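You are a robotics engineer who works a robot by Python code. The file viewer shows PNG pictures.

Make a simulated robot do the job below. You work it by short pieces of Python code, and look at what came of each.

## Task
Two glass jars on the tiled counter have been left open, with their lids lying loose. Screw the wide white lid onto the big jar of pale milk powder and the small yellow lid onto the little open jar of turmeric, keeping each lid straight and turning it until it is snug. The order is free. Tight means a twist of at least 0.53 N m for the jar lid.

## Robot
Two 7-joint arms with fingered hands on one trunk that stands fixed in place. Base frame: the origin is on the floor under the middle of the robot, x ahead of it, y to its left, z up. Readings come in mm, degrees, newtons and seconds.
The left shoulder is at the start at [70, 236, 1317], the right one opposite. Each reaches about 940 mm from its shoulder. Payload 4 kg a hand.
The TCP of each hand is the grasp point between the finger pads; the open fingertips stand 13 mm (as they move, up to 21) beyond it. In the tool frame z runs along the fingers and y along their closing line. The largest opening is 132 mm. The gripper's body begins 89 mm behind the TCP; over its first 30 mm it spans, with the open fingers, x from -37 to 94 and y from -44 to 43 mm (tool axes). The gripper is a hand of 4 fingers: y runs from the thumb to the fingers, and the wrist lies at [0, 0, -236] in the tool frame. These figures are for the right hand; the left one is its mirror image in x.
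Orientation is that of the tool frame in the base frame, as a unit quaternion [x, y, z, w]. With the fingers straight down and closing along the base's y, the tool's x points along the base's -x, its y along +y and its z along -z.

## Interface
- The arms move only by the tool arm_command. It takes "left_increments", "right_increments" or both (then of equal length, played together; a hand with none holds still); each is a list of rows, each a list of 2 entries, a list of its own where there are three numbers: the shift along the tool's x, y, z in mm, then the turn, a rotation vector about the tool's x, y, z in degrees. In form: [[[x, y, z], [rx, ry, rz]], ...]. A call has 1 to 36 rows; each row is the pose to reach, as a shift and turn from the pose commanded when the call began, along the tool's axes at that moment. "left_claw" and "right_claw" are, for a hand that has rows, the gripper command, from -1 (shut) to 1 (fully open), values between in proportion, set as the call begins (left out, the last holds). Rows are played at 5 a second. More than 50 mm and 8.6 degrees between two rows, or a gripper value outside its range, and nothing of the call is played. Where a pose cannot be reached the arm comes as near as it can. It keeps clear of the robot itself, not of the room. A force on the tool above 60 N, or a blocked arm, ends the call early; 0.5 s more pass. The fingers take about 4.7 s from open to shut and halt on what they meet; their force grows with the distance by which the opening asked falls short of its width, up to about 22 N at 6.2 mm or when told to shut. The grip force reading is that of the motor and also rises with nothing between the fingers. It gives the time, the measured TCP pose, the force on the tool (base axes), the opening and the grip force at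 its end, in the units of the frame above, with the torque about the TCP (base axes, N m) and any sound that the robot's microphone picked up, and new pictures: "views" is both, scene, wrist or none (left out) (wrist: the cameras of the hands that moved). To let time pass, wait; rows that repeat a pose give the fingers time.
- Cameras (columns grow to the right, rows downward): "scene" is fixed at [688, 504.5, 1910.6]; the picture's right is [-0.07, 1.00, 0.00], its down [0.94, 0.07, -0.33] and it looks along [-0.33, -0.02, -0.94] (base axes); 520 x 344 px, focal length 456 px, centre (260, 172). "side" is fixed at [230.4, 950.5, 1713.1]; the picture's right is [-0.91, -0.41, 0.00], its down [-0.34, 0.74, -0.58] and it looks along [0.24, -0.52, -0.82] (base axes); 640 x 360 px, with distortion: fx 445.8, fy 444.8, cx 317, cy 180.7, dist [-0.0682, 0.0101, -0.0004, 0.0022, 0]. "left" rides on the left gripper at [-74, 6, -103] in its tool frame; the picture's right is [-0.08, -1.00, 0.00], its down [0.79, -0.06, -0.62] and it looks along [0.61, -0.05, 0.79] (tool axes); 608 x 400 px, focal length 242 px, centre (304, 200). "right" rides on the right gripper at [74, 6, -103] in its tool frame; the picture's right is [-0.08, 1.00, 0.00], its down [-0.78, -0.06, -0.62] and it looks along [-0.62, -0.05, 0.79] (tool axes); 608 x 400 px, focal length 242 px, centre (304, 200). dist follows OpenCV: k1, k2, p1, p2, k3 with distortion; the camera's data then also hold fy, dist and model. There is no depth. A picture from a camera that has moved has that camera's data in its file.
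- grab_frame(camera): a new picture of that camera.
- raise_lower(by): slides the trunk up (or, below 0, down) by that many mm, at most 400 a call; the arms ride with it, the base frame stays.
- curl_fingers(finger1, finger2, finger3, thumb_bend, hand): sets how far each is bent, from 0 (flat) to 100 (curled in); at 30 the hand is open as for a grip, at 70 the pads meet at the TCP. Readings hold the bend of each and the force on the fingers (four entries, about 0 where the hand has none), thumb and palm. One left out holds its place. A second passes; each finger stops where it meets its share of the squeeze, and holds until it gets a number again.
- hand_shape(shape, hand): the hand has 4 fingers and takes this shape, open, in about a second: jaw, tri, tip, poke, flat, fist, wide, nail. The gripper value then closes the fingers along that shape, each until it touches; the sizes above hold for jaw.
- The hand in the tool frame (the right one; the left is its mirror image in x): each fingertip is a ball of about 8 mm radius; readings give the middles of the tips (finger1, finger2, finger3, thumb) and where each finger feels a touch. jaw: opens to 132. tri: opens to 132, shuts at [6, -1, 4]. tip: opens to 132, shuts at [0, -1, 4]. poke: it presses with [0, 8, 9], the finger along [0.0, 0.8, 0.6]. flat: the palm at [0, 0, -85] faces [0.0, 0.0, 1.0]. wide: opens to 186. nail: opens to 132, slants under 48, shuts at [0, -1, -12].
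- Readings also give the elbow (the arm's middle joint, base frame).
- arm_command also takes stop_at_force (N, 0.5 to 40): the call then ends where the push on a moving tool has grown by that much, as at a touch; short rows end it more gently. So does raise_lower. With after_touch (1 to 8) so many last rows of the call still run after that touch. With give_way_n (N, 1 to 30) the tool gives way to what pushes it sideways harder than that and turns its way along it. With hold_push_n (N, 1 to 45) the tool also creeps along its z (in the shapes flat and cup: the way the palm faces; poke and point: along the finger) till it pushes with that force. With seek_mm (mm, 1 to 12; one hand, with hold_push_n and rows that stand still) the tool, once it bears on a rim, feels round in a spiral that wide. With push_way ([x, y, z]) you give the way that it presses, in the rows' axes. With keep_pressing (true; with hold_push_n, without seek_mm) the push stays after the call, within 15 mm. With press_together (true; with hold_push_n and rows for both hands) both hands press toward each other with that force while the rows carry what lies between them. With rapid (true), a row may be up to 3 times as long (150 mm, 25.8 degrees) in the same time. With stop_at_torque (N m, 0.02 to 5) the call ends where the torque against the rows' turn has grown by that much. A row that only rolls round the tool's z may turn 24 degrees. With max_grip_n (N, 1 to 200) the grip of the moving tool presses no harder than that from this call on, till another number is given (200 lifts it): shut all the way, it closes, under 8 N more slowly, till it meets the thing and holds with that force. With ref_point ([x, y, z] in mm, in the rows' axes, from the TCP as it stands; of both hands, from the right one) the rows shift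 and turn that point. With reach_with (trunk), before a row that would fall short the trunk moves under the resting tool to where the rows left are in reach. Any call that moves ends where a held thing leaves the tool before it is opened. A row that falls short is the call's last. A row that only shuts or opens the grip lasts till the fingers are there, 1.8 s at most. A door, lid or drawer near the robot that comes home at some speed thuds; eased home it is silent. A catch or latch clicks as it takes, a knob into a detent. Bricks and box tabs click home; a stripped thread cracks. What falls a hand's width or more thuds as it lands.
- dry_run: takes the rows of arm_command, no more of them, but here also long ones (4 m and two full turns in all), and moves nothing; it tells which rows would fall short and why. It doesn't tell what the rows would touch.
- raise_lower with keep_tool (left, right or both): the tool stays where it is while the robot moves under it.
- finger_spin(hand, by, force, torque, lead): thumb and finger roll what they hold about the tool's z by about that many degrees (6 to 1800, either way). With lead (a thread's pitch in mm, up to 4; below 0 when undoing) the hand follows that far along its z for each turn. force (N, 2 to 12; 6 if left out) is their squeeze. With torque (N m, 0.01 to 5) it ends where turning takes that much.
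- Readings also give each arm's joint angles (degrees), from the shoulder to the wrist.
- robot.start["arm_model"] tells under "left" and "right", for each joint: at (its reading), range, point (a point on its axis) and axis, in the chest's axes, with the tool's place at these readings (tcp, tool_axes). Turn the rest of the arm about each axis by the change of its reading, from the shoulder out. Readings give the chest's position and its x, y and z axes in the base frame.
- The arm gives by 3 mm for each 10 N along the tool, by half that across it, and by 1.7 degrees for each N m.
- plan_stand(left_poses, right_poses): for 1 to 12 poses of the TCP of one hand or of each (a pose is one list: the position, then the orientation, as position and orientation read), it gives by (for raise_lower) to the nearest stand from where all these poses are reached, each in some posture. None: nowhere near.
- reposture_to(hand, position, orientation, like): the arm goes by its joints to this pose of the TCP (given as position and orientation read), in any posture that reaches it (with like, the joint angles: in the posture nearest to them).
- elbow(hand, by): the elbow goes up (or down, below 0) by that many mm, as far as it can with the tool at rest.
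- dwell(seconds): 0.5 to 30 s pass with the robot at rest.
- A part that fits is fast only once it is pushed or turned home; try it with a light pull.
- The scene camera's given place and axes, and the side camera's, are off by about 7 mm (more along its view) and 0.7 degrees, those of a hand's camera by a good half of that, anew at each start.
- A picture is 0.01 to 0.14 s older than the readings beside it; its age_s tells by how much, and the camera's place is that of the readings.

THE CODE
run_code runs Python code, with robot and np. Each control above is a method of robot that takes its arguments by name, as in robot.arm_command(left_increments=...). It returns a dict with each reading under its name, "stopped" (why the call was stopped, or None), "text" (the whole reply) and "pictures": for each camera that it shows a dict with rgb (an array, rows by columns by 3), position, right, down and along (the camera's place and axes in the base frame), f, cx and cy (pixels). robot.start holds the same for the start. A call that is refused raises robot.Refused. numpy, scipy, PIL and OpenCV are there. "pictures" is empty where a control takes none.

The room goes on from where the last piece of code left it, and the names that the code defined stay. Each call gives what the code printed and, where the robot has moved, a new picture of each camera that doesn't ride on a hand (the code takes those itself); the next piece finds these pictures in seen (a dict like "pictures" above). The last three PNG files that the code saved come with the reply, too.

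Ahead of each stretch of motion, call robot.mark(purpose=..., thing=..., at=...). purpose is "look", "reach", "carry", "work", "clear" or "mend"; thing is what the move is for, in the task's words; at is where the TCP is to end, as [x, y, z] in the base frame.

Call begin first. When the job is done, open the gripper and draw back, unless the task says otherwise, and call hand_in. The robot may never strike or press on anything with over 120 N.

Request:
begin()

```text
The code runs in /workdir/runs/start0.
t: 0.0
left_position: [168.3, 528.8, 1193.2]
left_orientation: [0.0, 1.0, 0.0, 0.0]
left_wrist_force: [1.1, -0.4, -0.4]
left_moment: [-0.02, -0.03, 0.0]
left_grip_width: 132.0
left_grasp_force: 0.2
left_shape: jaw
left_bend: [30.0, 30.0, 30.0, 30.0]
left_finger forces: [0.0, 0.0, 0.0, 0.0, 0.0, 0.1]
left_fingertips: [[-23.7, 73.8, 5.3], [-0.2, 73.8, 5.2], [22.7, 73.7, 5.4], [-0.1, -76.8, 3.8]]
left_joint angles: [149.4, -2.6, 84.2, 134.7, 43.0, 42.4, -154.5]
left_elbow: [241.7, 250.3, 1617.5]
right_position: [485.7, 5.3, 1137.2]
right_orientation: [0.0, 1.0, 0.0, 0.0]
right_wrist_force: [0.8, 0.6, -0.3]
right_moment: [-0.03, -0.02, -0.02]
right_grip_width: 132.1
right_grasp_force: 0.0
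right_shape: jaw
right_bend: [30.0, 30.0, 30.0, 30.0]
right_finger forces: [0.1, 0.0, 0.0, 0.0, 0.0, 0.0]
right_fingertips: [[23.7, 73.6, 4.4], [0.1, 73.8, 5.0], [-22.4, 73.8, 4.8], [0.4, -75.0, 3.4]]
right_joint angles: [115.2, 10.4, -98.3, 96.2, -83.7, 24.1, 85.4]
right_elbow: [386.1, -268.2, 1462.6]
trunk travel left (down, up): [-797.0, 143.0]
chest position: [3.8, 1.3, 1315.9]
chest axes: [[1.0, 0.0002, -0.0028], [-0.0002, 1.0, -0.0011], [0.0028, 0.0011, 1.0]]
at 0 s; pictures: scene, side
```

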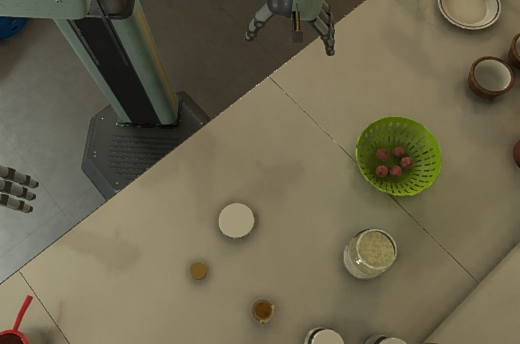

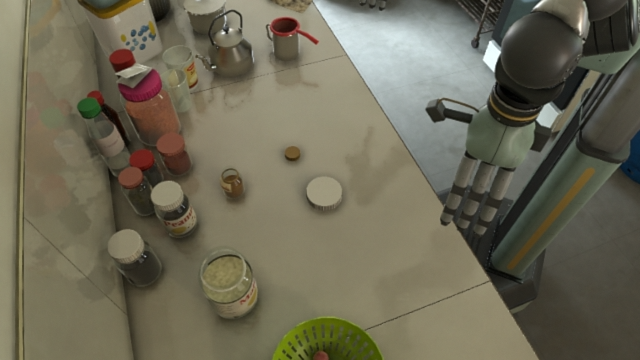

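```python
from PIL import Image
import cv2, json
print(robot.start.keys())
for k,v in robot.start['pictures'].items():
    print(k,{a:(b if a!='rgb' else b.shape) for a,b in v.items()})
print(robot.start['arm_model'])
print([m for m in dir(robot) if not m.startswith('_')])
def save(p,name,box=None,s=3):
    im=p['rgb'] if isinstance(p,dict) else p
    im=Image.fromarray(np.asarray(im).astype(np.uint8))
    if box: im=im.crop(box)
    im=im.resize((int(im.width*s),int(im.height*s)),Image.BICUBIC); im.save(name)
save(robot.start['pictures']['scene'],'a.png'); save(robot.start['pictures']['side'],'b.png',s=2.5)
```

```text
dict_keys(['stopped', 'text', 't', 'left_position', 'left_orientation', 'left_wrist_force', 'left_moment', 'left_grip_width', 'left_grasp_force', 'left_shape', 'left_bend', 'left_finger forces', 'left_fingertips', 'left_joint angles', 'left_elbow', 'right_position', 'right_orientation', 'right_wrist_force', 'right_moment', 'right_grip_width', 'right_grasp_force', 'right_shape', 'right_bend', 'right_finger forces', 'right_fingertips', 'right_joint angles', 'right_elbow', 'trunk travel left (down, up)', 'chest position', 'chest axes', 'pictures', 'arm_model'])
scene {'position': array([ 688. ,  504.5, 1910.6]), 'right': array([-0.0691,  0.9976,  0.    ]), 'down': array([ 0.9415,  0.0652, -0.3306]), 'along': array([-0.3298, -0.0228, -0.9438]), 'f': 455.6, 'cx': 260.0, 'cy': 172.0, 'age_s': 0.027, 'rgb': (344, 520, 3)}
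right {'position': array([ 411.2,   12.2, 1239.1]), 'right': array([ 7.66e-02,  9.97e-01, -2.00e-04]), 'down': array([ 0.7855, -0.0602,  0.616 ]), 'along': array([ 0.6141, -0.0473, -0.7878]), 'f': 241.5, 'cx': 304.0, 'cy': 200.0, 'age_s': 0.042, 'rgb': (400, 608, 3)}
left {'position': array([ 242.4,  533.4, 1295.9]), 'right': array([ 7.73e-02, -9.97e-01, -2.00e-04]), 'down': array([-0.7838, -0.0609,  0.6181]), 'along': array([-0.6162, -0.0476, -0.7861]), 'f': 241.5, 'cx': 304.0, 'cy': 200.0, 'age_s': 0.015, 'rgb': (400, 608, 3)}
side {'position': array([ 230.4,  950.5, 1713.1]), 'right': array([-0.9099, -0.4147,  0.    ]), 'down': array([-0.3388,  0.7433, -0.5769]), 'along': array([ 0.2393, -0.5249, -0.8168]), 'f': 445.8, 'cx': 317.0, 'cy': 180.7, 'fy': 444.8, 'dist': array([-0.0682,  0.0101, -0.0004,  0.0022,  0.    ]), 'model': 'radial', 'age_s': 0.039, 'rgb': (360, 640, 3)}
{'left': {'at': [149.42, -2.59, 84.21, 134.67, 43.0, 42.38, -154.55], 'range': [[-66.0, 170.0], [-23.0, 147.0], [-147.0, 147.0], [2.0, 144.0], [-84.0, 84.0], [-115.0, 115.0], [-172.0, 172.0]], 'point': [[66.2, 160.8, 0.7], [66.2, 234.0, 0.7], [119.0, 229.2, 90.5], [239.9, 249.1, 302.8], [137.4, 477.2, 172.5], [160.4, 525.0, 114.7], [160.7, 525.1, 59.7]], 'axis': [[0.0, -1.0, -0.0011], [-0.8623, -0.0006, 0.5063], [-0.5058, 0.0462, -0.8614], [-0.8603, -0.1013, 0.4997], [-0.3146, -0.6657, -0.6766], [-0.9028, 0.43, -0.0033], [-0.0045, -0.0018, 1.0]], 'slides': [False, False, False, False, False, False, False], 'tcp': [161.5, 525.4, -121.6], 'tool_axes': [[-1.0, 0.0003, -0.0045], [0.0003, 1.0, 0.0018], [0.0045, 0.0018, -1.0]]}, 'right': {'at': [115.19, 10.36, -98.28, 96.24, -83.69, 24.12, 85.41], 'range': [[-66.0, 170.0], [-23.0, 147.0], [-147.0, 147.0], [2.0, 144.0], [-84.0, 84.0], [-115.0, 115.0], [-172.0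, 172.0]], 'point': [[66.2, -163.8, 0.3], [66.2, -237.0, 0.2], [158.9, -255.8, 44.1], [382.0, -269.1, 144.8], [445.4, 5.2, 130.2], [477.7, 2.8, 58.8], [478.0, 2.8, 3.8]], 'axis': [[0.0, -1.0, -0.0011], [0.4282, 0.001, -0.9037], [0.8889, -0.1804, 0.4211], [-0.4004, 0.1406, 0.9055], [0.9078, -0.0735, 0.4128], [0.0799, 0.9968, 0.0019], [0.0048, 0.0015, -1.0]], 'slides': [False, False, False, False, False, False, False], 'tcp': [478.9, 3.1, -177.6], 'tool_axes': [[-1.0, -0.0002, -0.0048], [-0.0002, 1.0, 0.0015], [0.0048, 0.0015, -1.0]]}}
['Refused', 'start']
at 0 s; pictures: a.png, b.png
```

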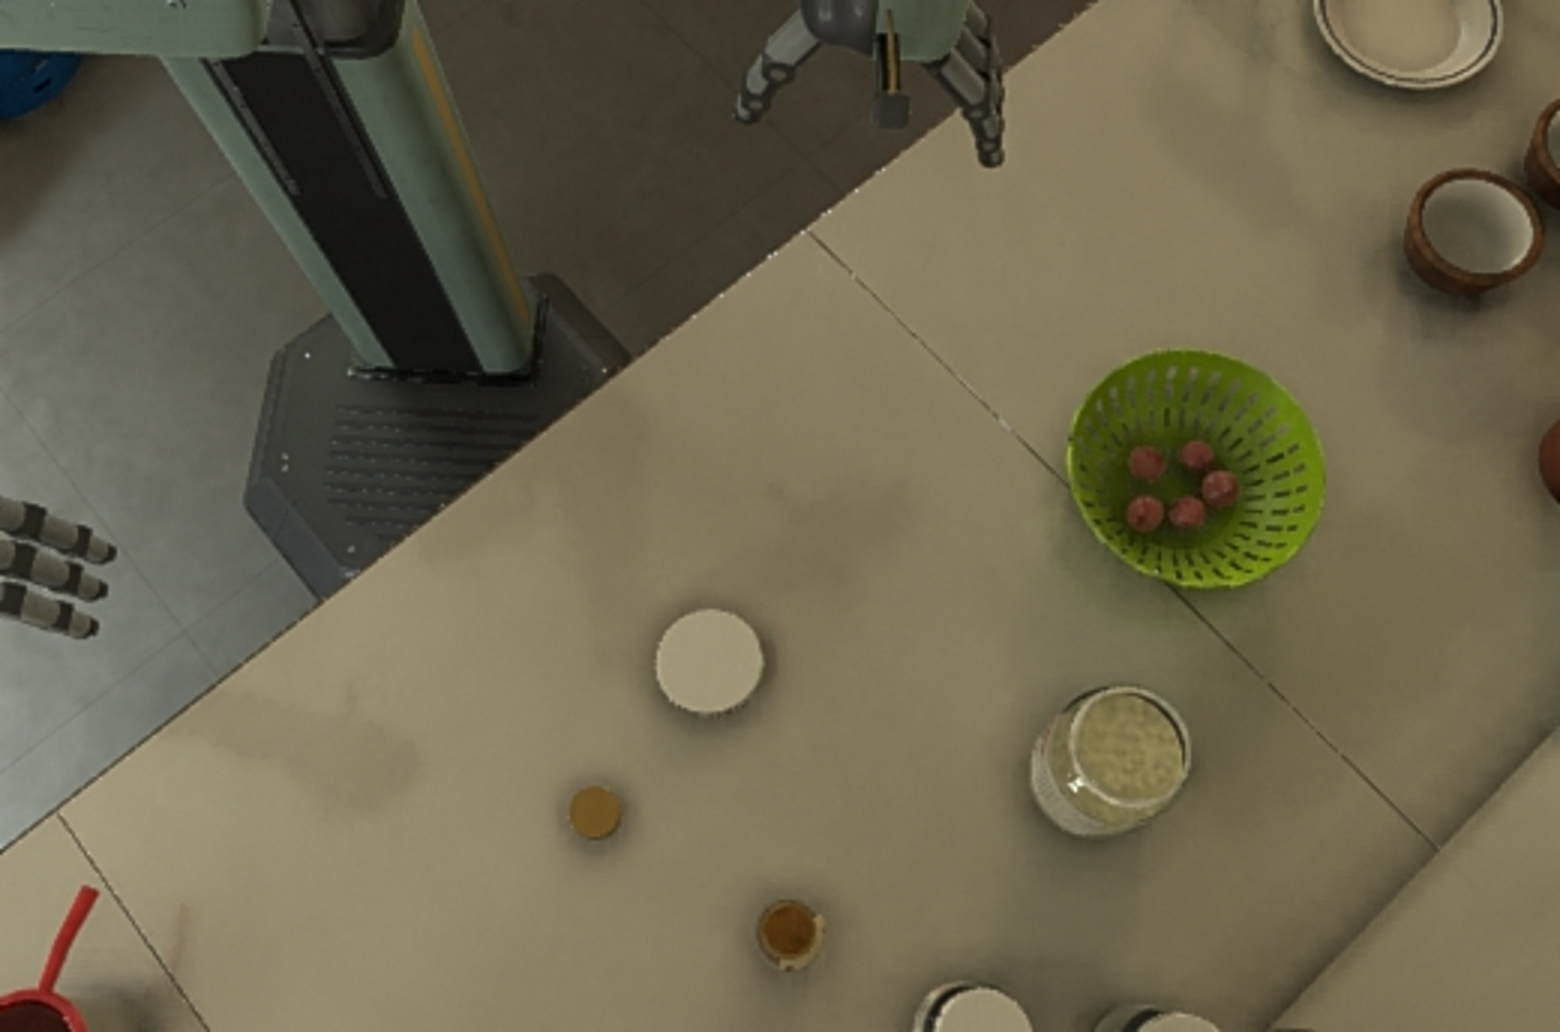

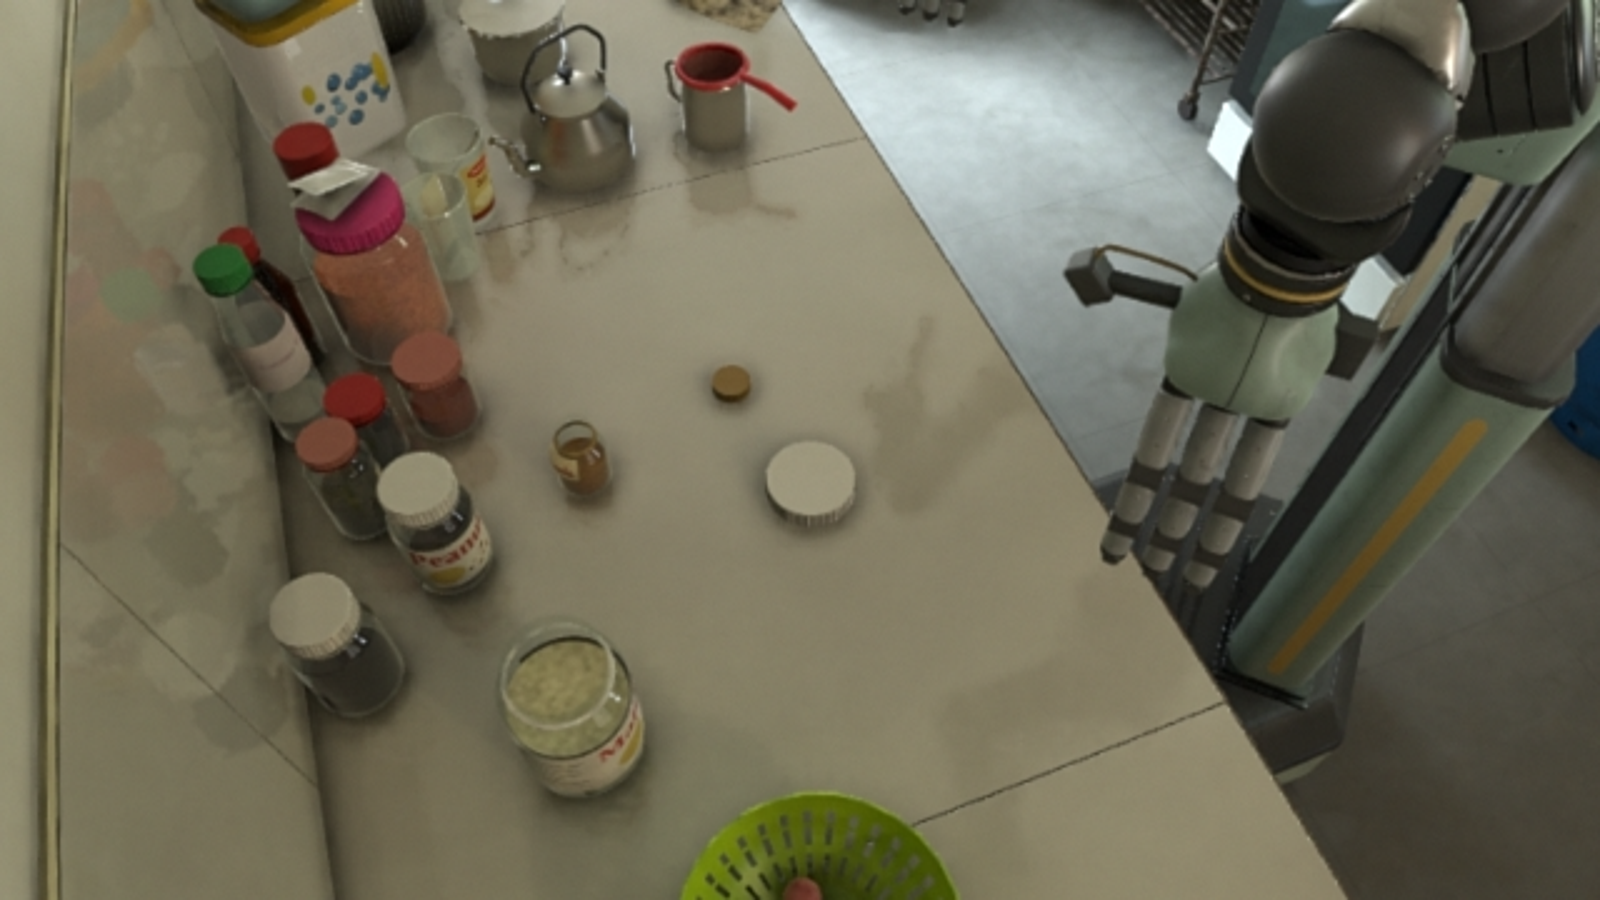

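```python
P0=robot.start['pictures']
save(P0['left'],'a.png',s=2); save(P0['right'],'b.png',s=2)
def avg(cam,n=8):
    ps=[robot.grab_frame(camera=cam) for i in range(n)]
    ps=[p['pictures'][cam] for p in ps]
    p=dict(ps[-1]); p['rgb']=np.mean([q['rgb'].astype(float) for q in ps],0)
    return p
SC=avg('scene'); SD=avg('side')
A=Image.fromarray(SC['rgb'].astype(np.uint8)).crop((170,185,410,344)).resize((1440,954),Image.BICUBIC); A.save('c.png')
```

```text
at 0 s; pictures: a.png, b.png, c.png
```

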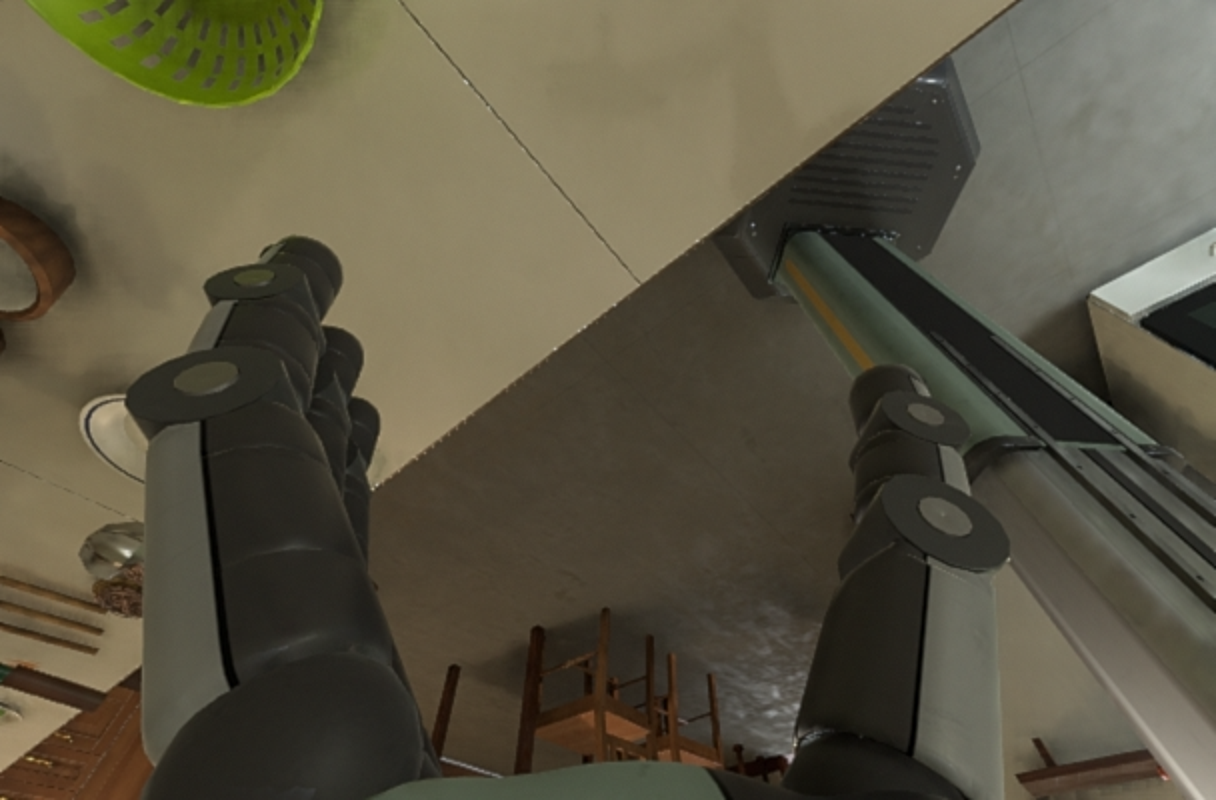

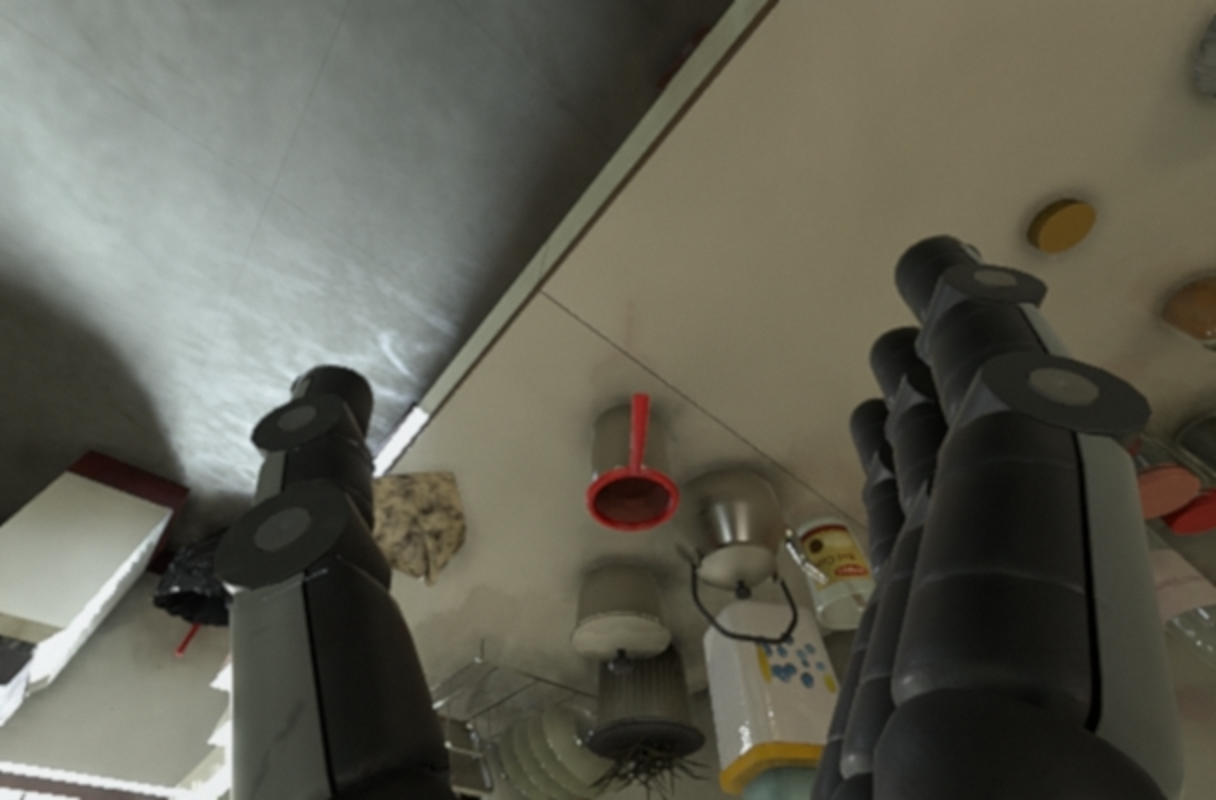

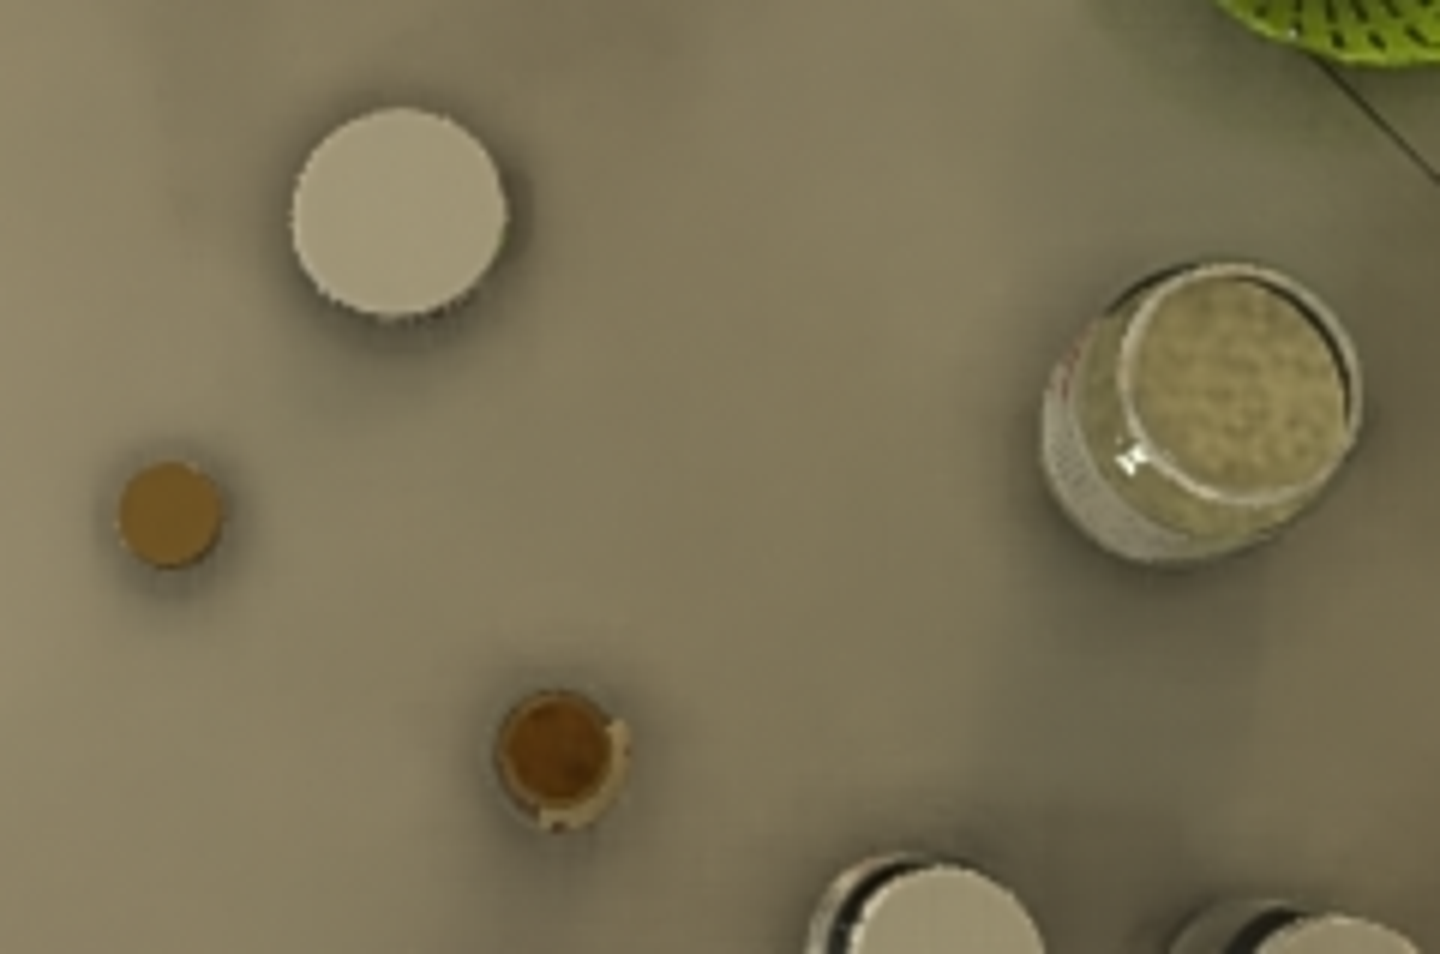

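```python
from scipy.spatial.transform import Rotation as Rot
from scipy.optimize import least_squares
def Rc(p): return np.array([p['right'],p['down'],p['along']],float)
def Kd(p):
    K=np.array([[p['f'],0,p['cx']],[0,p.get('fy',p['f']),p['cy']],[0,0,1.]])
    return K,np.array(p.get('dist',np.zeros(5)),float)
def proj(p,X):
    X=np.atleast_2d(X).astype(float)
    c=(X-p['position'])@Rc(p).T
    K,d=Kd(p)
    return cv2.projectPoints(c.reshape(-1,1,3),np.zeros(3),np.zeros(3),K,d)[0].reshape(-1,2)
def ray(p,uv):
    K,d=Kd(p)
    n=cv2.undistortPoints(np.array(uv,float).reshape(1,1,2),K,d).ravel()
    v=np.array([n[0],n[1],1.])@Rc(p); return v/np.linalg.norm(v)
def onz(p,uv,z):
    v=ray(p,uv); o=np.array(p['position']); return o+v*(z-o[2])/v[2]
def tri(obs):
    A=np.zeros((3,3));b=np.zeros(3)
    for p,uv in obs:
        v=ray(p,uv);M=np.eye(3)-np.outer(v,v);A+=M;b+=M@p['position']
    X=np.linalg.solve(A,b)
    return X.round(1),[(proj(p,X)[0]-uv).round(1) for p,uv in obs]
a=np.array
print('white lid top',tri([(SC,a([170+400/6,185+212/6])),(SD,a([811,478])/2.5)]))
print('yellow lid top',tri([(SC,a([170+170/6,185+514/6])),(SD,a([731,381])/2.5)]), tri([(SC,a([170+170/6,185+514/6])),(SD,a([731,381])/2.5),(P0['right'],a([1064,228])/2)]))
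print('big mouth',tri([(SC,a([170+1240/6,185+383/6])),(SD,a([558,672])/2.5)]))
print('small mouth',tri([(SC,a([170+557/6,185+747/6])),(SD,a([576,438])/2.5)]))
print('seam1',tri([(SC,a([805,231])/3),(SD,a([1224,704])/2.5)]),tri([(SC,a([805,231])/3),(SD,a([1224,704])/2.5),(P0['left'],a([641,284])/2)]))
print('seam2',tri([(SC,a([58,813])/3),(SD,a([866,139])/2.5)]),tri([(SC,a([58,813])/3),(SD,a([866,139])/2.5),(P0['right'],a([541,291])/2)]))
print('peanut lid',tri([(SC,a([170+950/6,185+960/6])),(SD,a([417,485])/2.5)]))
save(SD,'a.png',(180,130,360,330),6)
```

```text
white lid top (array([448.5, 433.4, 877.1]), [array([-0.1, -0.2]), array([-0.3,  0.1])])
yellow lid top (array([567.8, 356.5, 868.6]), [array([-0.2, -0.3]), array([-0.3,  0.1])]) (array([566.6, 354.8, 863.6]), [array([-0.6, -0.6]), array([0.5, 1.1]), array([-0.3,  2.3])])
big mouth (array([513.7, 727.7, 991.4]), [array([-0.4, -0.4]), array([-0.7,  0.2])])
small mouth (array([643.6, 506.8, 919.4]), [array([-0.3, -0.3]), array([-0.4,  0.1])])
seam1 (array([ 53.7, 483.3, 856.2]), [array([0.3, 0.4]), array([ 0.6, -0.2])]) (array([ 51.8, 485. , 859.9]), [array([ 0.9, -0.9]), array([1.9, 0.1]), array([ 1.1, -3.2])])
seam2 (array([594.4, -56.2, 849. ]), [array([-0.2, -0.4]), array([-0.4,  0.1])]) (array([594.3, -60.3, 844.2]), [array([-0.9, -0.3]), array([0.1, 0.6]), array([0.6, 0.7])])
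peanut lid (array([702.4, 635.2, 983.4]), [array([-0.4, -0.4]), array([-0.5,  0.1])])
at 0 s; pictures: a.png
```

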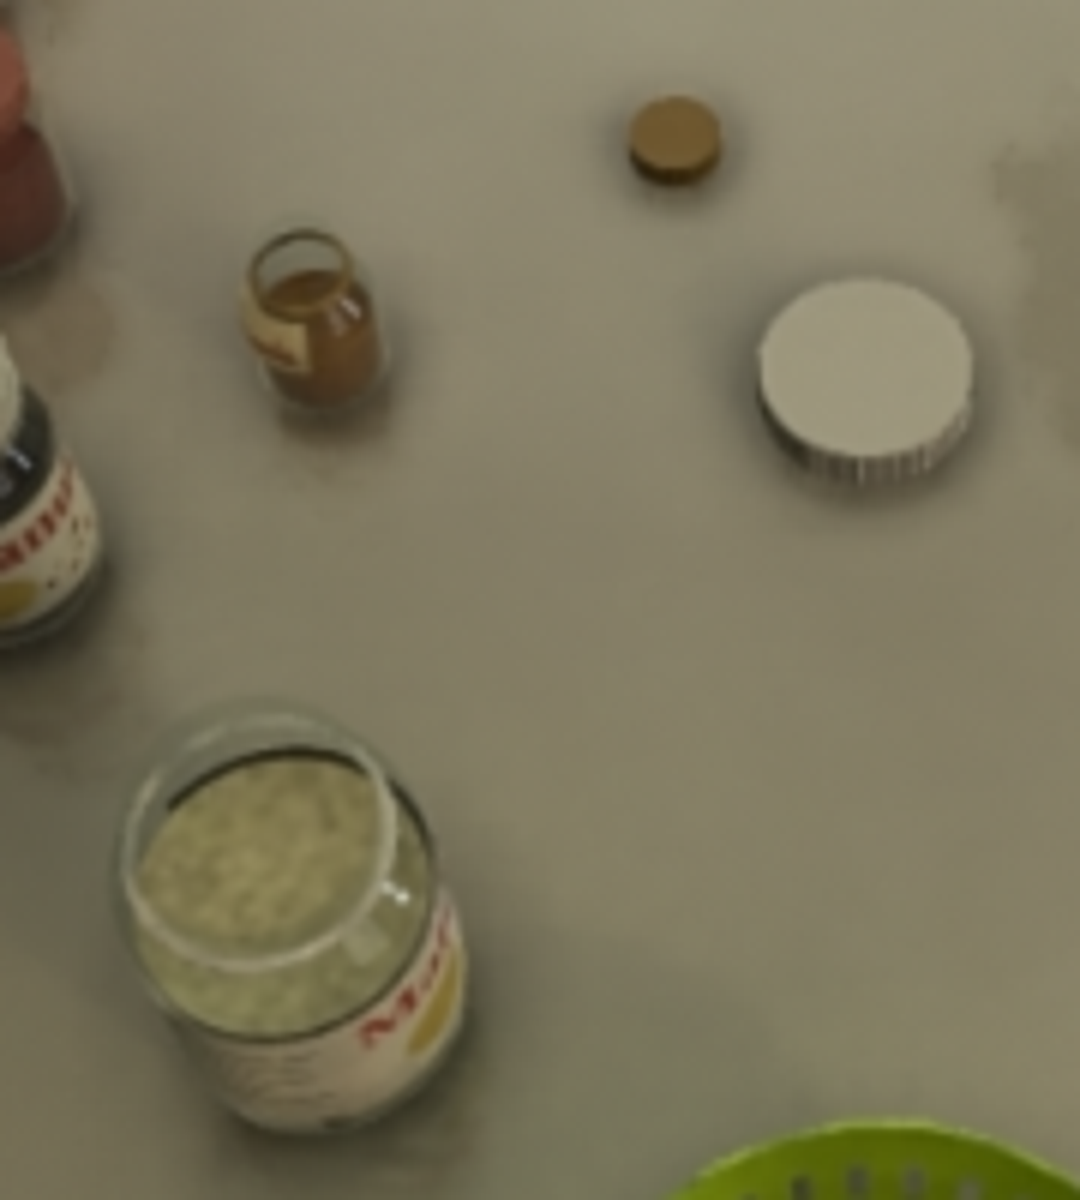

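```python
AM=robot.start['arm_model']
CH0=a(robot.start['chest position']); CAX=a(robot.start['chest axes'])
def fk(h,q,dz=0,pts=False):
    m=AM[h];R=np.eye(3);t=np.zeros(3);P=[]
    for i in range(7):
        p=a(m['point'][i]);ax=a(m['axis'][i]);ax=ax/np.linalg.norm(ax)
        P.append(R@p+t)
        Ri=Rot.from_rotvec(ax*np.radians(q[i]-m['at'][i])).as_matrix()
        t=R@(p-Ri@p)+t;R=R@Ri
    pos=R@a(m['tcp'])+t;Rt=R@a(m['tool_axes']).T
    C=CAX.T;o=CH0+[0,0,dz]
    if pts: return [C@p+o for p in P]+[C@pos+o]
    return C@pos+o,C@Rt
for h in('left','right'):
    print(fk(h,robot.start[h+'_joint angles']))
def ik(h,p,R,q0,dz=0,w=0.002):
    rg=a(AM[h]['range'])
    q0=np.clip(q0,rg[:,0]+.6,rg[:,1]-.6)
    def f(q):
        pp,RR=fk(h,q,dz)
        return np.r_[pp-p,np.degrees(Rot.from_matrix(RR@R.T).as_rotvec())*4,w*(q-q0)]
    s=least_squares(f,q0,bounds=(rg[:,0]+.5,rg[:,1]-.5),max_nfev=80)
    return s.x,np.linalg.norm(s.fun[:3]),np.linalg.norm(s.fun[3:6])/4
def Rdown(yaw): return Rot.from_euler('z',yaw,degrees=True).as_matrix()@np.diag([-1.,1,-1])
def Rside(az,tilt,h='right'):
    az,t=np.radians([az,tilt]);z=a([np.cos(az)*np.cos(t),np.sin(az)*np.cos(t),-np.sin(t)])
    up=a([np.cos(az)*np.sin(t),np.sin(az)*np.sin(t),np.cos(t)])
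    x=up if h=='right' else -up
    return np.c_[x,np.cross(z,x),z]
def quat(R): return Rot.from_matrix(R).as_quat().tolist()
rng=np.random.default_rng(0)
rg=a(AM['right']['range'])
for dz in(-150,-250,-330):
  for tilt in (5,15,25):
    best=None
    for k in range(5):
        r=ik('right',a([644,507,885.]),Rside(52,tilt),rng.uniform(rg[:,0],rg[:,1]) if k else a(robot.start['right_joint angles']),dz)
        if best is None or r[1]+4*r[2]<best[1]+4*best[2]-.5: best=r
    print(dz,tilt,best[0].round(),round(best[1],1),round(best[2],1))
for tilt in (0,10,20):
    print(robot.plan_stand(right_poses=[[644,507,885]+quat(Rside(52,tilt))])['text'])
```

```text
(array([ 164.70913808,  526.34735749, 1193.17878312]), array([[-1.00001271e+00, -1.09132669e-03,  1.26118241e-03],
       [-1.10229357e-03,  1.00000168e+00,  1.75432339e-04],
       [-1.26213264e-03,  1.72140831e-04, -1.00001546e+00]]))
(array([ 482.69071166,    3.94821592, 1137.08367561]), array([[-1.00001183e+00,  9.12010951e-04,  2.54596275e-03],
       [ 9.02952452e-04,  1.00000124e+00,  4.75235819e-04],
       [-2.54545061e-03,  4.77947819e-04, -1.00001382e+00]]))
-150 5 [ 60. -22. -91.  45.  10. -12. 154.] 76.0 4.9
-150 15 [ 63. -22. -90.  47.   2. -16. 159.] 74.6 3.7
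-150 25 [ 66. -22. -88.  48.  -7. -19. 163.] 77.9 5.8
-250 5 [ 70. -22. -91.  50.   6. -17. 163.] 58.6 3.8
-250 15 [ 74. -22. -89.  51.  -4. -20. 168.] 59.6 4.2
-250 25 [ 76. -22. -86.  51. -14. -21. 171.] 65.7 7.0
-330 5 [ 80. -22. -90.  53.   1. -20. 171.] 51.0 3.4
-330 15 [ 81. -22. -84.  53. -10. -22. 171.] 54.4 5.0
-330 25 [ 82. -22. -79.  53. -20. -23. 171.] 62.7 8.4
by: None
by: None
by: None
at 0 s; pictures: scene, side
```

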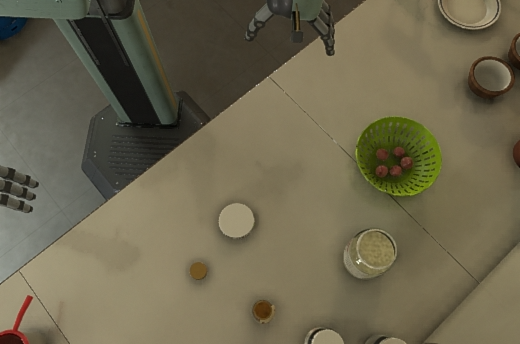

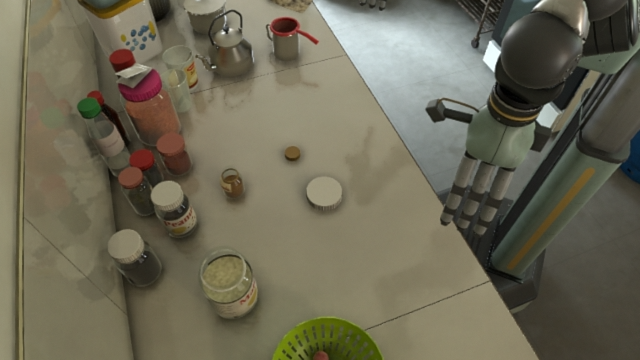

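```python
last=dict(robot.start)
def pose(h,r=None):
    r=r or last
    return a(r[h+'_position'],float),Rot.from_quat(r[h+'_orientation']).as_matrix()
def torows(p0,R0,poses):
    return [[(R0.T@(p-p0)).round(3).tolist(),np.degrees(Rot.from_matrix(R0.T@R).as_rotvec()).round(3).tolist()] for p,R in poses]
def yawof(R):
    M=R@np.diag([-1.,1,-1]); return np.degrees(np.arctan2(M[1,0]-M[0,1],M[0,0]+M[1,1]))
p0,R0=pose('left')
def lin(pa,ya,pb,yb,n): return [(a(pa)+(a(pb)-a(pa))*s,Rdown(ya+(yb-ya)*s)) for s in np.linspace(0,1,n+1)[1:]]
path=lin(p0,0,[448,433,960],150,4)+lin([448,433,960],150,[448,433,878],150,1)+lin([448,433,878],150,[460,480,1040],190,2)+lin([460,480,1040],190,[514,728,1040],300,3)+lin([514,728,1040],300,[514,728,1000],300,1)+lin([514,728,1000],300,[514,728,1000],-100,20)
r=robot.dry_run(left_increments=torows(p0,R0,path)); print(r)
q=a(last['left_joint angles'])
for p,R in path[:13]:
    q,e1,e2=ik('left',p,R,q,0,0.02); print(p.round(),round(yawof(R)),q.round(),round(e1,1),round(e2,1), fk('left',q,pts=True)[3].round())
```

```text
{'stopped': None, 'text': 'left hand would fall short: row 7, 8, 9, 13, 14, 15, 16, 17, 31 (row 7: joint 5, 7 at its end (1 is at the shoulder); short by 21.0 mm and 86.0 degrees; another posture of the arm reaches the last pose; with reach_with the robot looks for a place from which the rows are in reach)\nleft fingertips at the last pose, as now bent (base frame): [[582.0, 691.0, 996.0], [586.0, 713.0, 996.0], [590.0, 736.0, 996.0], [438.0, 739.0, 997.0]]', 'left hand would fall short': 'row 7, 8, 9, 13, 14, 15, 16, 17, 31 (row 7: joint 5, 7 at its end (1 is at the shoulder); short by 21.0 mm and 86.0 degrees; another posture of the arm reaches the last pose; with reach_with the robot looks for a place from which the rows are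 in reach)', 'left fingertips at the last pose, as now bent (base frame)': [[582.0, 691.0, 996.0], [586.0, 713.0, 996.0], [590.0, 736.0, 996.0], [438.0, 739.0, 997.0]], 'pictures': {}}
[ 238.  505. 1135.] 38 [ 146.   -3.  101.  135.   41.   32. -104.] 0.0 0.0 [ 272.  250. 1600.]
[ 308.  481. 1077.] 75 [141.  -1. 118. 132.  38.  23. -53.] 0.0 0.0 [ 301.  256. 1577.]
[ 378.  457. 1018.] 112 [135.   2. 134. 124.  31.  18.  -4.] 0.0 0.0 [ 329.  269. 1547.]
[448. 433. 960.] 150 [128.   5. 146. 112.  24.  17.  42.] 0.0 0.0 [ 359.  284. 1505.]
[448. 433. 878.] 150 [113.   5. 146. 106.  29.  10.  47.] 0.0 0.0 [ 397.  281. 1428.]
[454. 456. 959.] 170 [125.   6. 143. 109.  28.  19.  62.] 0.0 0.0 [ 365.  290. 1493.]
[ 460.  480. 1040.] -170 [136.   7. 140. 108.  26.  30.  79.] 0.0 0.0 [ 324.  297. 1547.]
[ 478.  563. 1040.] -133 [136.  20. 142.  94.  17.  38. 107.] 0.0 0.0 [ 310.  374. 1529.]
[ 496.  645. 1040.] -97 [132.  32. 146.  77.   9.  48. 136.] 0.0 0.0 [ 298.  435. 1489.]
[ 514.  728. 1040.] -60 [125.  40. 146.  58.  15.  55. 171.] 9.9 2.8 [ 296.  471. 1440.]
[ 514.  728. 1000.] -60 [121.  40. 146.  60.  17.  49. 171.] 15.8 4.5 [ 302.  471. 1426.]
[ 514.  728. 1000.] -80 [110.  43. 146.  43.  36.  57. 171.] 0.4 0.1 [ 307.  485. 1376.]
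[ 514.  728. 1000.] -100 [108.  44. 145.  39.  44.  57. 159.] 0.0 0.0 [ 306.  488. 1364.]
at 0 s; pictures: scene, side
```

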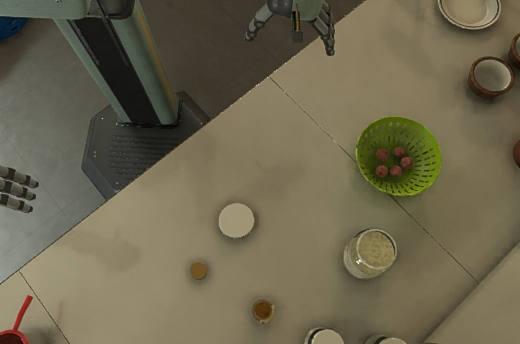

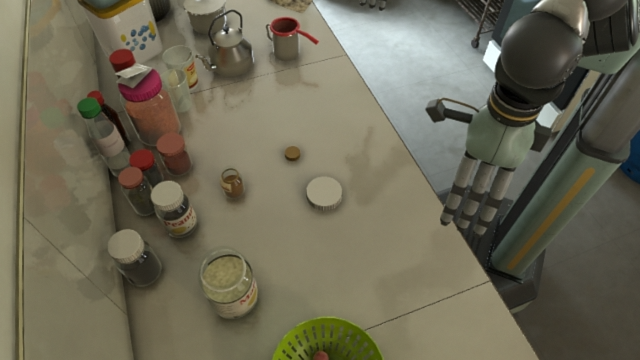

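```python
def torows(p0,R0,poses):
    rows=[];prev=np.zeros(3)
    for p,R in poses:
        v=np.degrees(Rot.from_matrix(R0.T@R).as_rotvec());n=np.linalg.norm(v)
        if n>1e-6:
            v=min([v*(1+360*k/n) for k in(-2,-1,0,1)],key=lambda c:np.linalg.norm(c-prev))
        prev=v
        rows.append([(R0.T@(p-p0)).round(3).tolist(),v.round(3).tolist()])
    return rows
for Y in (260,280,300,315,330):
    path=lin(p0,0,[448,433,960],150,4)+lin([448,433,960],150,[448,433,878],150,1)+lin([448,433,878],150,[460,480,1040],190,2)+lin([460,480,1040],190,[514,728,1040],Y,3)+lin([514,728,1040],Y,[514,728,1000],Y,1)+lin([514,728,1000],Y,[514,728,1000],Y-380,19)
    r=robot.dry_run(left_increments=torows(p0,R0,path)); print(Y,r['text'].split('\n')[0])
pr,Rr=pose('right')
for tgt,az,t in [([450,450,920],65,10),([450,400,920],60,10),([430,480,920],65,10),([500,300,888],55,10),([480,250,888],50,5),([560,380,888],55,15),([600,420,888],55,15)]:
    Rt=Rside(az,t)
    rv=Rot.from_matrix(Rt@Rr.T).as_rotvec()
    path=[(pr+(a(tgt)-pr)*s,Rot.from_rotvec(rv*s).as_matrix()@Rr) for s in np.linspace(0,1,11)[1:]]
    print(tgt,np.degrees(rv).round(),robot.dry_run(right_increments=torows(pr,Rr,path))['text'].split('\n')[0], robot.plan_stand(right_poses=[list(tgt)+quat(Rt)])['text'])
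    for dz in (0,-100,-200):
      sol=[]
      for k in range(8):
        r=ik('right',a(tgt,float),Rt,rng.uniform(rg[:,0],rg[:,1]) if k else a(robot.start['right_joint angles']),dz)
        if r[1]<1 and r[2]<.5: sol.append(r[0].round().astype(int).tolist())
      print('  ',dz,sol[:4])
```

```text
260 left hand would fall short: row 29, 30 (row 29: joint 3, 7 at its end (1 is at the shoulder); short by 2.0 mm and 3.0 degrees; another posture of the arm reaches the last pose; with reach_with the robot looks for a place from which the rows are in reach)
280 left hand would fall short: row 30 (row 30: joint 3, 7 at its end (1 is at the shoulder); short by 2.0 mm and 3.0 degrees; another posture of the arm reaches the last pose; with reach_with the robot looks for a place from which the rows are in reach)
300 left hand would fall short: row 10, 11, 12 (row 10: joint 3, 7 at its end (1 is at the shoulder); short by 13.0 mm and 5.0 degrees; another posture of the arm reaches the last pose; with reach_with the robot looks for a place from which the rows are in reach)
315 left hand would fall short: row 10, 11, 12, 13 (row 10: joint 3, 7 at its end (1 is at the shoulder); short by 34.0 mm and 16.0 degrees; another posture of the arm reaches the last pose; with reach_with the robot looks for a place from which the rows are in reach)
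330 left hand would fall short: row 10, 11, 12, 13 (row 10: joint 3, 7 at its end (1 is at the shoulder); short by 54.0 mm and 29.0 degrees; another posture of the arm reaches the last pose; with reach_with the robot looks for a place from which the rows are in reach)
[450, 450, 920] [ 78.  50. -93.] right hand would fall short: row 10 (row 10: the arm would meet the robot's body; short by 23.0 mm and 6.0 degrees; the last pose is in reach with the trunk moved by -100.0 mm; with reach_with the robot looks for a place from which the rows are in reach) by: -300.0
   0 [[26, -20, -73, 54, 4, -4, 110], [23, -21, -68, 55, 1, -3, 104], [38, -19, -93, 54, 15, -7, 133]]
   -100 [[36, -16, -78, 72, 5, -20, 122], [24, -20, -65, 72, -2, -20, 104], [36, -16, -79, 72, 5, -20, 123], [57, -16, -103, 71, 16, -24, 152]]
   -200 [[48, -15, -79, 82, 0, -32, 134], [36, -18, -69, 82, -3, -33, 119], [95, -22, -120, 82, 12, -37, -161], [27, -22, -61, 82, -6, -33, 106]]
[450, 400, 920] [ 81.  47. -97.] every row is in reach by: -100.0
   0 [[23, -12, -75, 68, 10, -10, 110], [4, -22, -45, 68, -9, -10, 77], [38, -11, -96, 67, 22, -15, 132], [4, -22, -45, 68, -9, -10, 77]]
   -100 [[34, -9, -81, 83, 12, -26, 120], [4, -22, -49, 83, -6, -25, 80], [14, -16, -60, 84, 0, -24, 94], [86, -22, -134, 82, 27, -45, -168]]
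   -200 [[47, -9, -81, 93, 7, -40, 133], [17, -20, -58, 93, -1, -39, 95], [105, -22, -126, 93, 12, -49, -149], [46, -9, -81, 93, 7, -40, 132]]
[430, 480, 920] [ 78.  50. -93.] right hand would fall short: row 10 (row 10: the arm would meet the robot's body; short by 36.0 mm and 9.0 degrees; the last pose is in reach with the trunk moved by -200.0 mm; with reach_with the robot looks for a place from which the rows are in reach) by: -300.0
   0 []
   -100 [[35, -21, -80, 67, 7, -20, 120], [32, -22, -77, 67, 6, -19, 116], [29, -22, -74, 67, 5, -19, 112], [38, -21, -83, 67, 9, -20, 125]]
   -200 [[50, -20, -83, 78, 3, -33, 137], [38, -22, -73, 78, 1, -32, 120], [44, -21, -78, 78, 2, -33, 129]]
[500, 300, 888] [  84.   44. -101.] every row is in reach by: -100.0
   0 [[23, 0, -73, 75, 12, -7, 114], [1, -16, -35, 75, -16, -9, 77], [2, -14, -37, 75, -14, -8, 79]]
   -100 [[31, 4, -76, 91, 12, -23, 119], [68, 0, -121, 89, 34, -36, 161], [-2, -18, -35, 91, -17, -25, 77], [8, -8, -48, 91, -7, -22, 92]]
   -200 [[43, 6, -78, 102, 8, -37, 131], [0, -22, -37, 102, -16, -39, 79], [6, -16, -42, 102, -12, -38, 87], [106, -14, -139, 101, 28, -53, -155]]
[480, 250, 888] [  93.   43. -101.] every row is in reach by: 0.0
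   0 [[14, 6, -70, 82, 17, -2, 107], [8, 3, -61, 83, 10, -1, 100], [30, 8, -93, 80, 35, -9, 125], [-5, -9, -38, 83, -12, -1, 79]]
   -100 [[23, 10, -76, 99, 21, -19, 111], [40, 11, -97, 98, 36, -25, 126], [10, 5, -60, 99, 9, -17, 99], [12, 6, -64, 99, 12, -17, 102]]
   -200 [[25, 8, -71, 111, 17, -34, 109], [12, 1, -57, 111, 7, -32, 98], [33, 11, -79, 111, 23, -35, 115], [32, 10, -77, 111, 22, -35, 114]]
[560, 380, 888] [  80.   41. -104.] every row is in reach by: -300.0
   0 [[34, -17, -73, 49, 7, -6, 121], [63, -22, -134, 46, 23, -23, -171], [24, -22, -48, 49, -4, -5, 93], [63, -22, -134, 46, 23, -23, -171]]
   -100 [[43, -10, -77, 68, 5, -23, 131], [77, -16, -124, 68, 16, -31, -171], [77, -16, -124, 68, 16, -31, -171], [20, -22, -44, 68, -6, -23, 90]]
   -200 [[56, -8, -80, 79, -2, -34, 146], [25, -22, -46, 79, -7, -37, 97], [25, -22, -46, 79, -7, -37, 97], [53, -8, -77, 79, -2, -34, 142]]
[600, 420, 888] [  80.   41. -104.] right hand would fall short: row 10 (row 10: the arm would meet the robot's body; short by 38.0 mm and 10.0 degrees; the last pose is in reach with the trunk moved by -150.0 mm; with reach_with the robot looks for a place from which the rows are in reach) by: -300.0
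   0 []
   -100 [[50, -21, -81, 48, 4, -14, 139], [59, -20, -96, 48, 8, -16, 158], [48, -21, -77, 48, 3, -14, 135], [44, -22, -69, 48, 1, -14, 125]]
   -200 [[58, -17, -77, 62, -4, -26, 145], [43, -22, -57, 62, -6, -28, 117], [48, -20, -63, 62, -6, -27, 126], [91, -22, -122, 62, 3, -26, -155]]
at 0 s; pictures: scene, side
```

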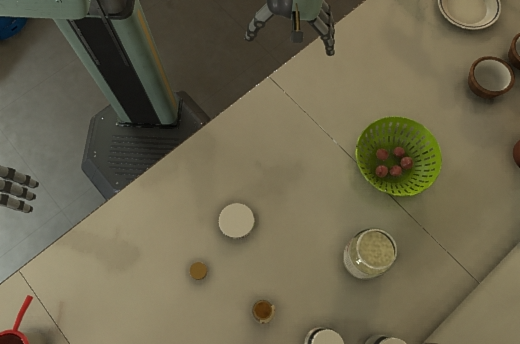

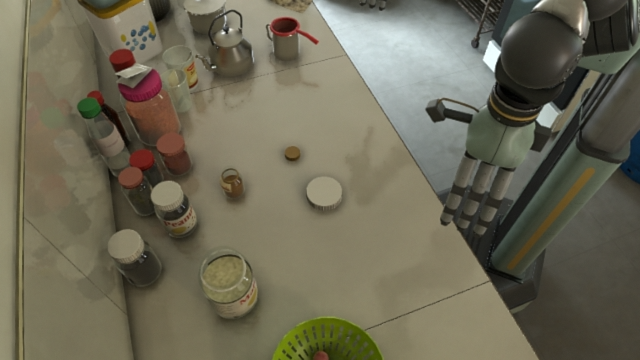

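```python
from scipy.interpolate import PchipInterpolator, CubicSpline
CMD={h:pose(h) for h in('left','right')}
LOG=[]
def show(r,hs=('left',)):
    print('t',r['t'],'stopped:',r['stopped'],'chest',r.get('chest position'),{k:v for k,v in r.items() if 'sound' in k or 'hear' in k})
    for h in hs:
        p,R=pose(h,r)
        print(h,p,'yaw %.1f'%yawof(R),'z',R[:,2].round(4),'cmd',CMD[h][0].round(1),'F',r[h+'_wrist_force'],'M',r[h+'_moment'],'w',r[h+'_grip_width'],'g',r[h+'_grasp_force'])
        print('   q',r[h+'_joint angles'],'ff',r[h+'_finger forces'],'bend',r[h+'_bend'],'tips',r[h+'_fingertips'])
def play(left=None,right=None,**kw):
    global last
    arg={}
    for h,ps in(('left',left),('right',right)):
        if ps is not None: arg[h+'_increments']=torows(*CMD[h],ps)
    r=robot.arm_command(**arg,**kw); last=r; LOG.append(r)
    for h,ps in(('left',left),('right',right)):
        if ps is not None:
            CMD[h]=ps[-1] if (not r['stopped'] and 'hold_push_n' not in kw and 'give_way_n' not in kw) else pose(h,r)
    return r
def dry(left=None,right=None):
    arg={h+'_increments':torows(*CMD[h],ps) for h,ps in(('left',left),('right',right)) if ps is not None}
    return robot.dry_run(**arg)['text']
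def prof(n,ramp=3):
    v=np.minimum(np.minimum((np.arange(n)+1)/ramp,(n-np.arange(n))/ramp),1.)
    return np.cumsum(v)/v.sum()
def downpath(wps,vmax=35,wmax=8.2,n=None,ramp=3):
    # wps rows: x,y,z,yaw (first = start)
    W=a(wps,float);d=np.maximum(np.linalg.norm(np.diff(W[:,:3],axis=0),axis=1)/vmax,abs(np.diff(W[:,3]))/wmax)
    u=np.r_[0,np.cumsum(d)];f=PchipInterpolator(u/u[-1],W)
    m=n or max(2,int(u[-1]))
    while True:
        Q=f(np.r_[0,prof(m,ramp)])
        if n or (np.linalg.norm(np.diff(Q[:,:3],axis=0),axis=1).max()<=min(vmax*1.2,49) and abs(np.diff(Q[:,3])).max()<=wmax*1.03): break
        m+=1
    return [(q[:3],Rdown(q[3])) for q in Q[1:]]
def claw(w): return float(np.clip(-1+2*w/132,-1,1))
path=downpath([[*p0,0],[448,433,985,165]])
print(len(path),dry(left=path))
robot.mark(purpose='reach',thing='wide white lid',at=[448,433,878])
r=play(left=path,left_claw=claw(108),views='none');show(r)
L1=avg('left',4);SC1=avg('scene',4);SD1=avg('side',4);r1=r
save(L1,'a.png',s=2.5)
print(r['text'])
```

```text
22 every row is in reach
left fingertips at the last pose, as now bent (base frame): [[405.0, 366.0, 981.0], [427.0, 360.0, 981.0], [450.0, 354.0, 981.0], [466.0, 505.0, 982.0]]
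t 4.9 stopped: None chest [5.1, 1.1, 1317.3] {}
left [446.5 432.9 985.1] yaw 164.8 z [ 0. -0. -1.] cmd [448. 433. 985.] F [1.0, 0.3, -0.1] M [0.01, -0.01, 0.01] w 107.4 g 0.0
   q [121.8, -6.5, 131.9, 113.2, 44.5, 15.8, 63.7] ff [0.0, 0.1, 0.0, 0.0, 0.0, 0.0] bend [38.0, 38.0, 38.0, 38.0] tips [[-22.7, 60.3, 6.1], [-0.2, 61.3, 6.2], [22.4, 60.3, 6.3], [-0.3, -62.6, 3.8]]
t: 4.9
left_position: [446.5, 432.9, 985.1]
left_orientation: [0.991, -0.132, 0.0, 0.0]
left_wrist_force: [1.0, 0.3, -0.1]
left_moment: [0.01, -0.01, 0.01]
left_grip_width: 107.4
left_grasp_force: 0.0
left_shape: jaw
left_bend: [38.0, 38.0, 38.0, 38.0]
left_finger forces: [0.0, 0.1, 0.0, 0.0, 0.0, 0.0]
left_fingertips: [[-22.7, 60.3, 6.1], [-0.2, 61.3, 6.2], [22.4, 60.3, 6.3], [-0.3, -62.6, 3.8]]
left_joint angles: [121.8, -6.5, 131.9, 113.2, 44.5, 15.8, 63.7]
left_elbow: [378.5, 219.0, 1482.2]
right_position: [485.7, 5.3, 1137.5]
right_orientation: [0.0, 1.0, -0.001, 0.0]
right_wrist_force: [1.1, 0.7, 0.6]
right_moment: [-0.01, 0.03, 0.06]
right_grip_width: 132.1
right_grasp_force: 0.1
right_shape: jaw
right_bend: [30.0, 30.0, 30.0, 30.0]
right_finger forces: [0.0, 0.1, 0.1, 0.1, 0.0, 0.1]
right_fingertips: [[23.7, 73.6, 4.4], [0.1, 73.8, 5.0], [-22.4, 73.8, 4.8], [0.4, -75.0, 3.4]]
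right_joint angles: [115.3, 10.3, -98.2, 96.4, -83.8, 24.2, 85.6]
right_elbow: [386.6, -269.5, 1463.1]
left joints allow a turn about the tool's z of: [240.0, -110.0]
trunk travel left (down, up): [-797.0, 143.0]
chest position: [5.1, 1.1, 1317.3]
chest axes: [[1.0, 0.0, -0.0038], [0.0, 1.0, -0.001], [0.0038, 0.001, 1.0]]
at 5 s; pictures: scene, side, a.png
```

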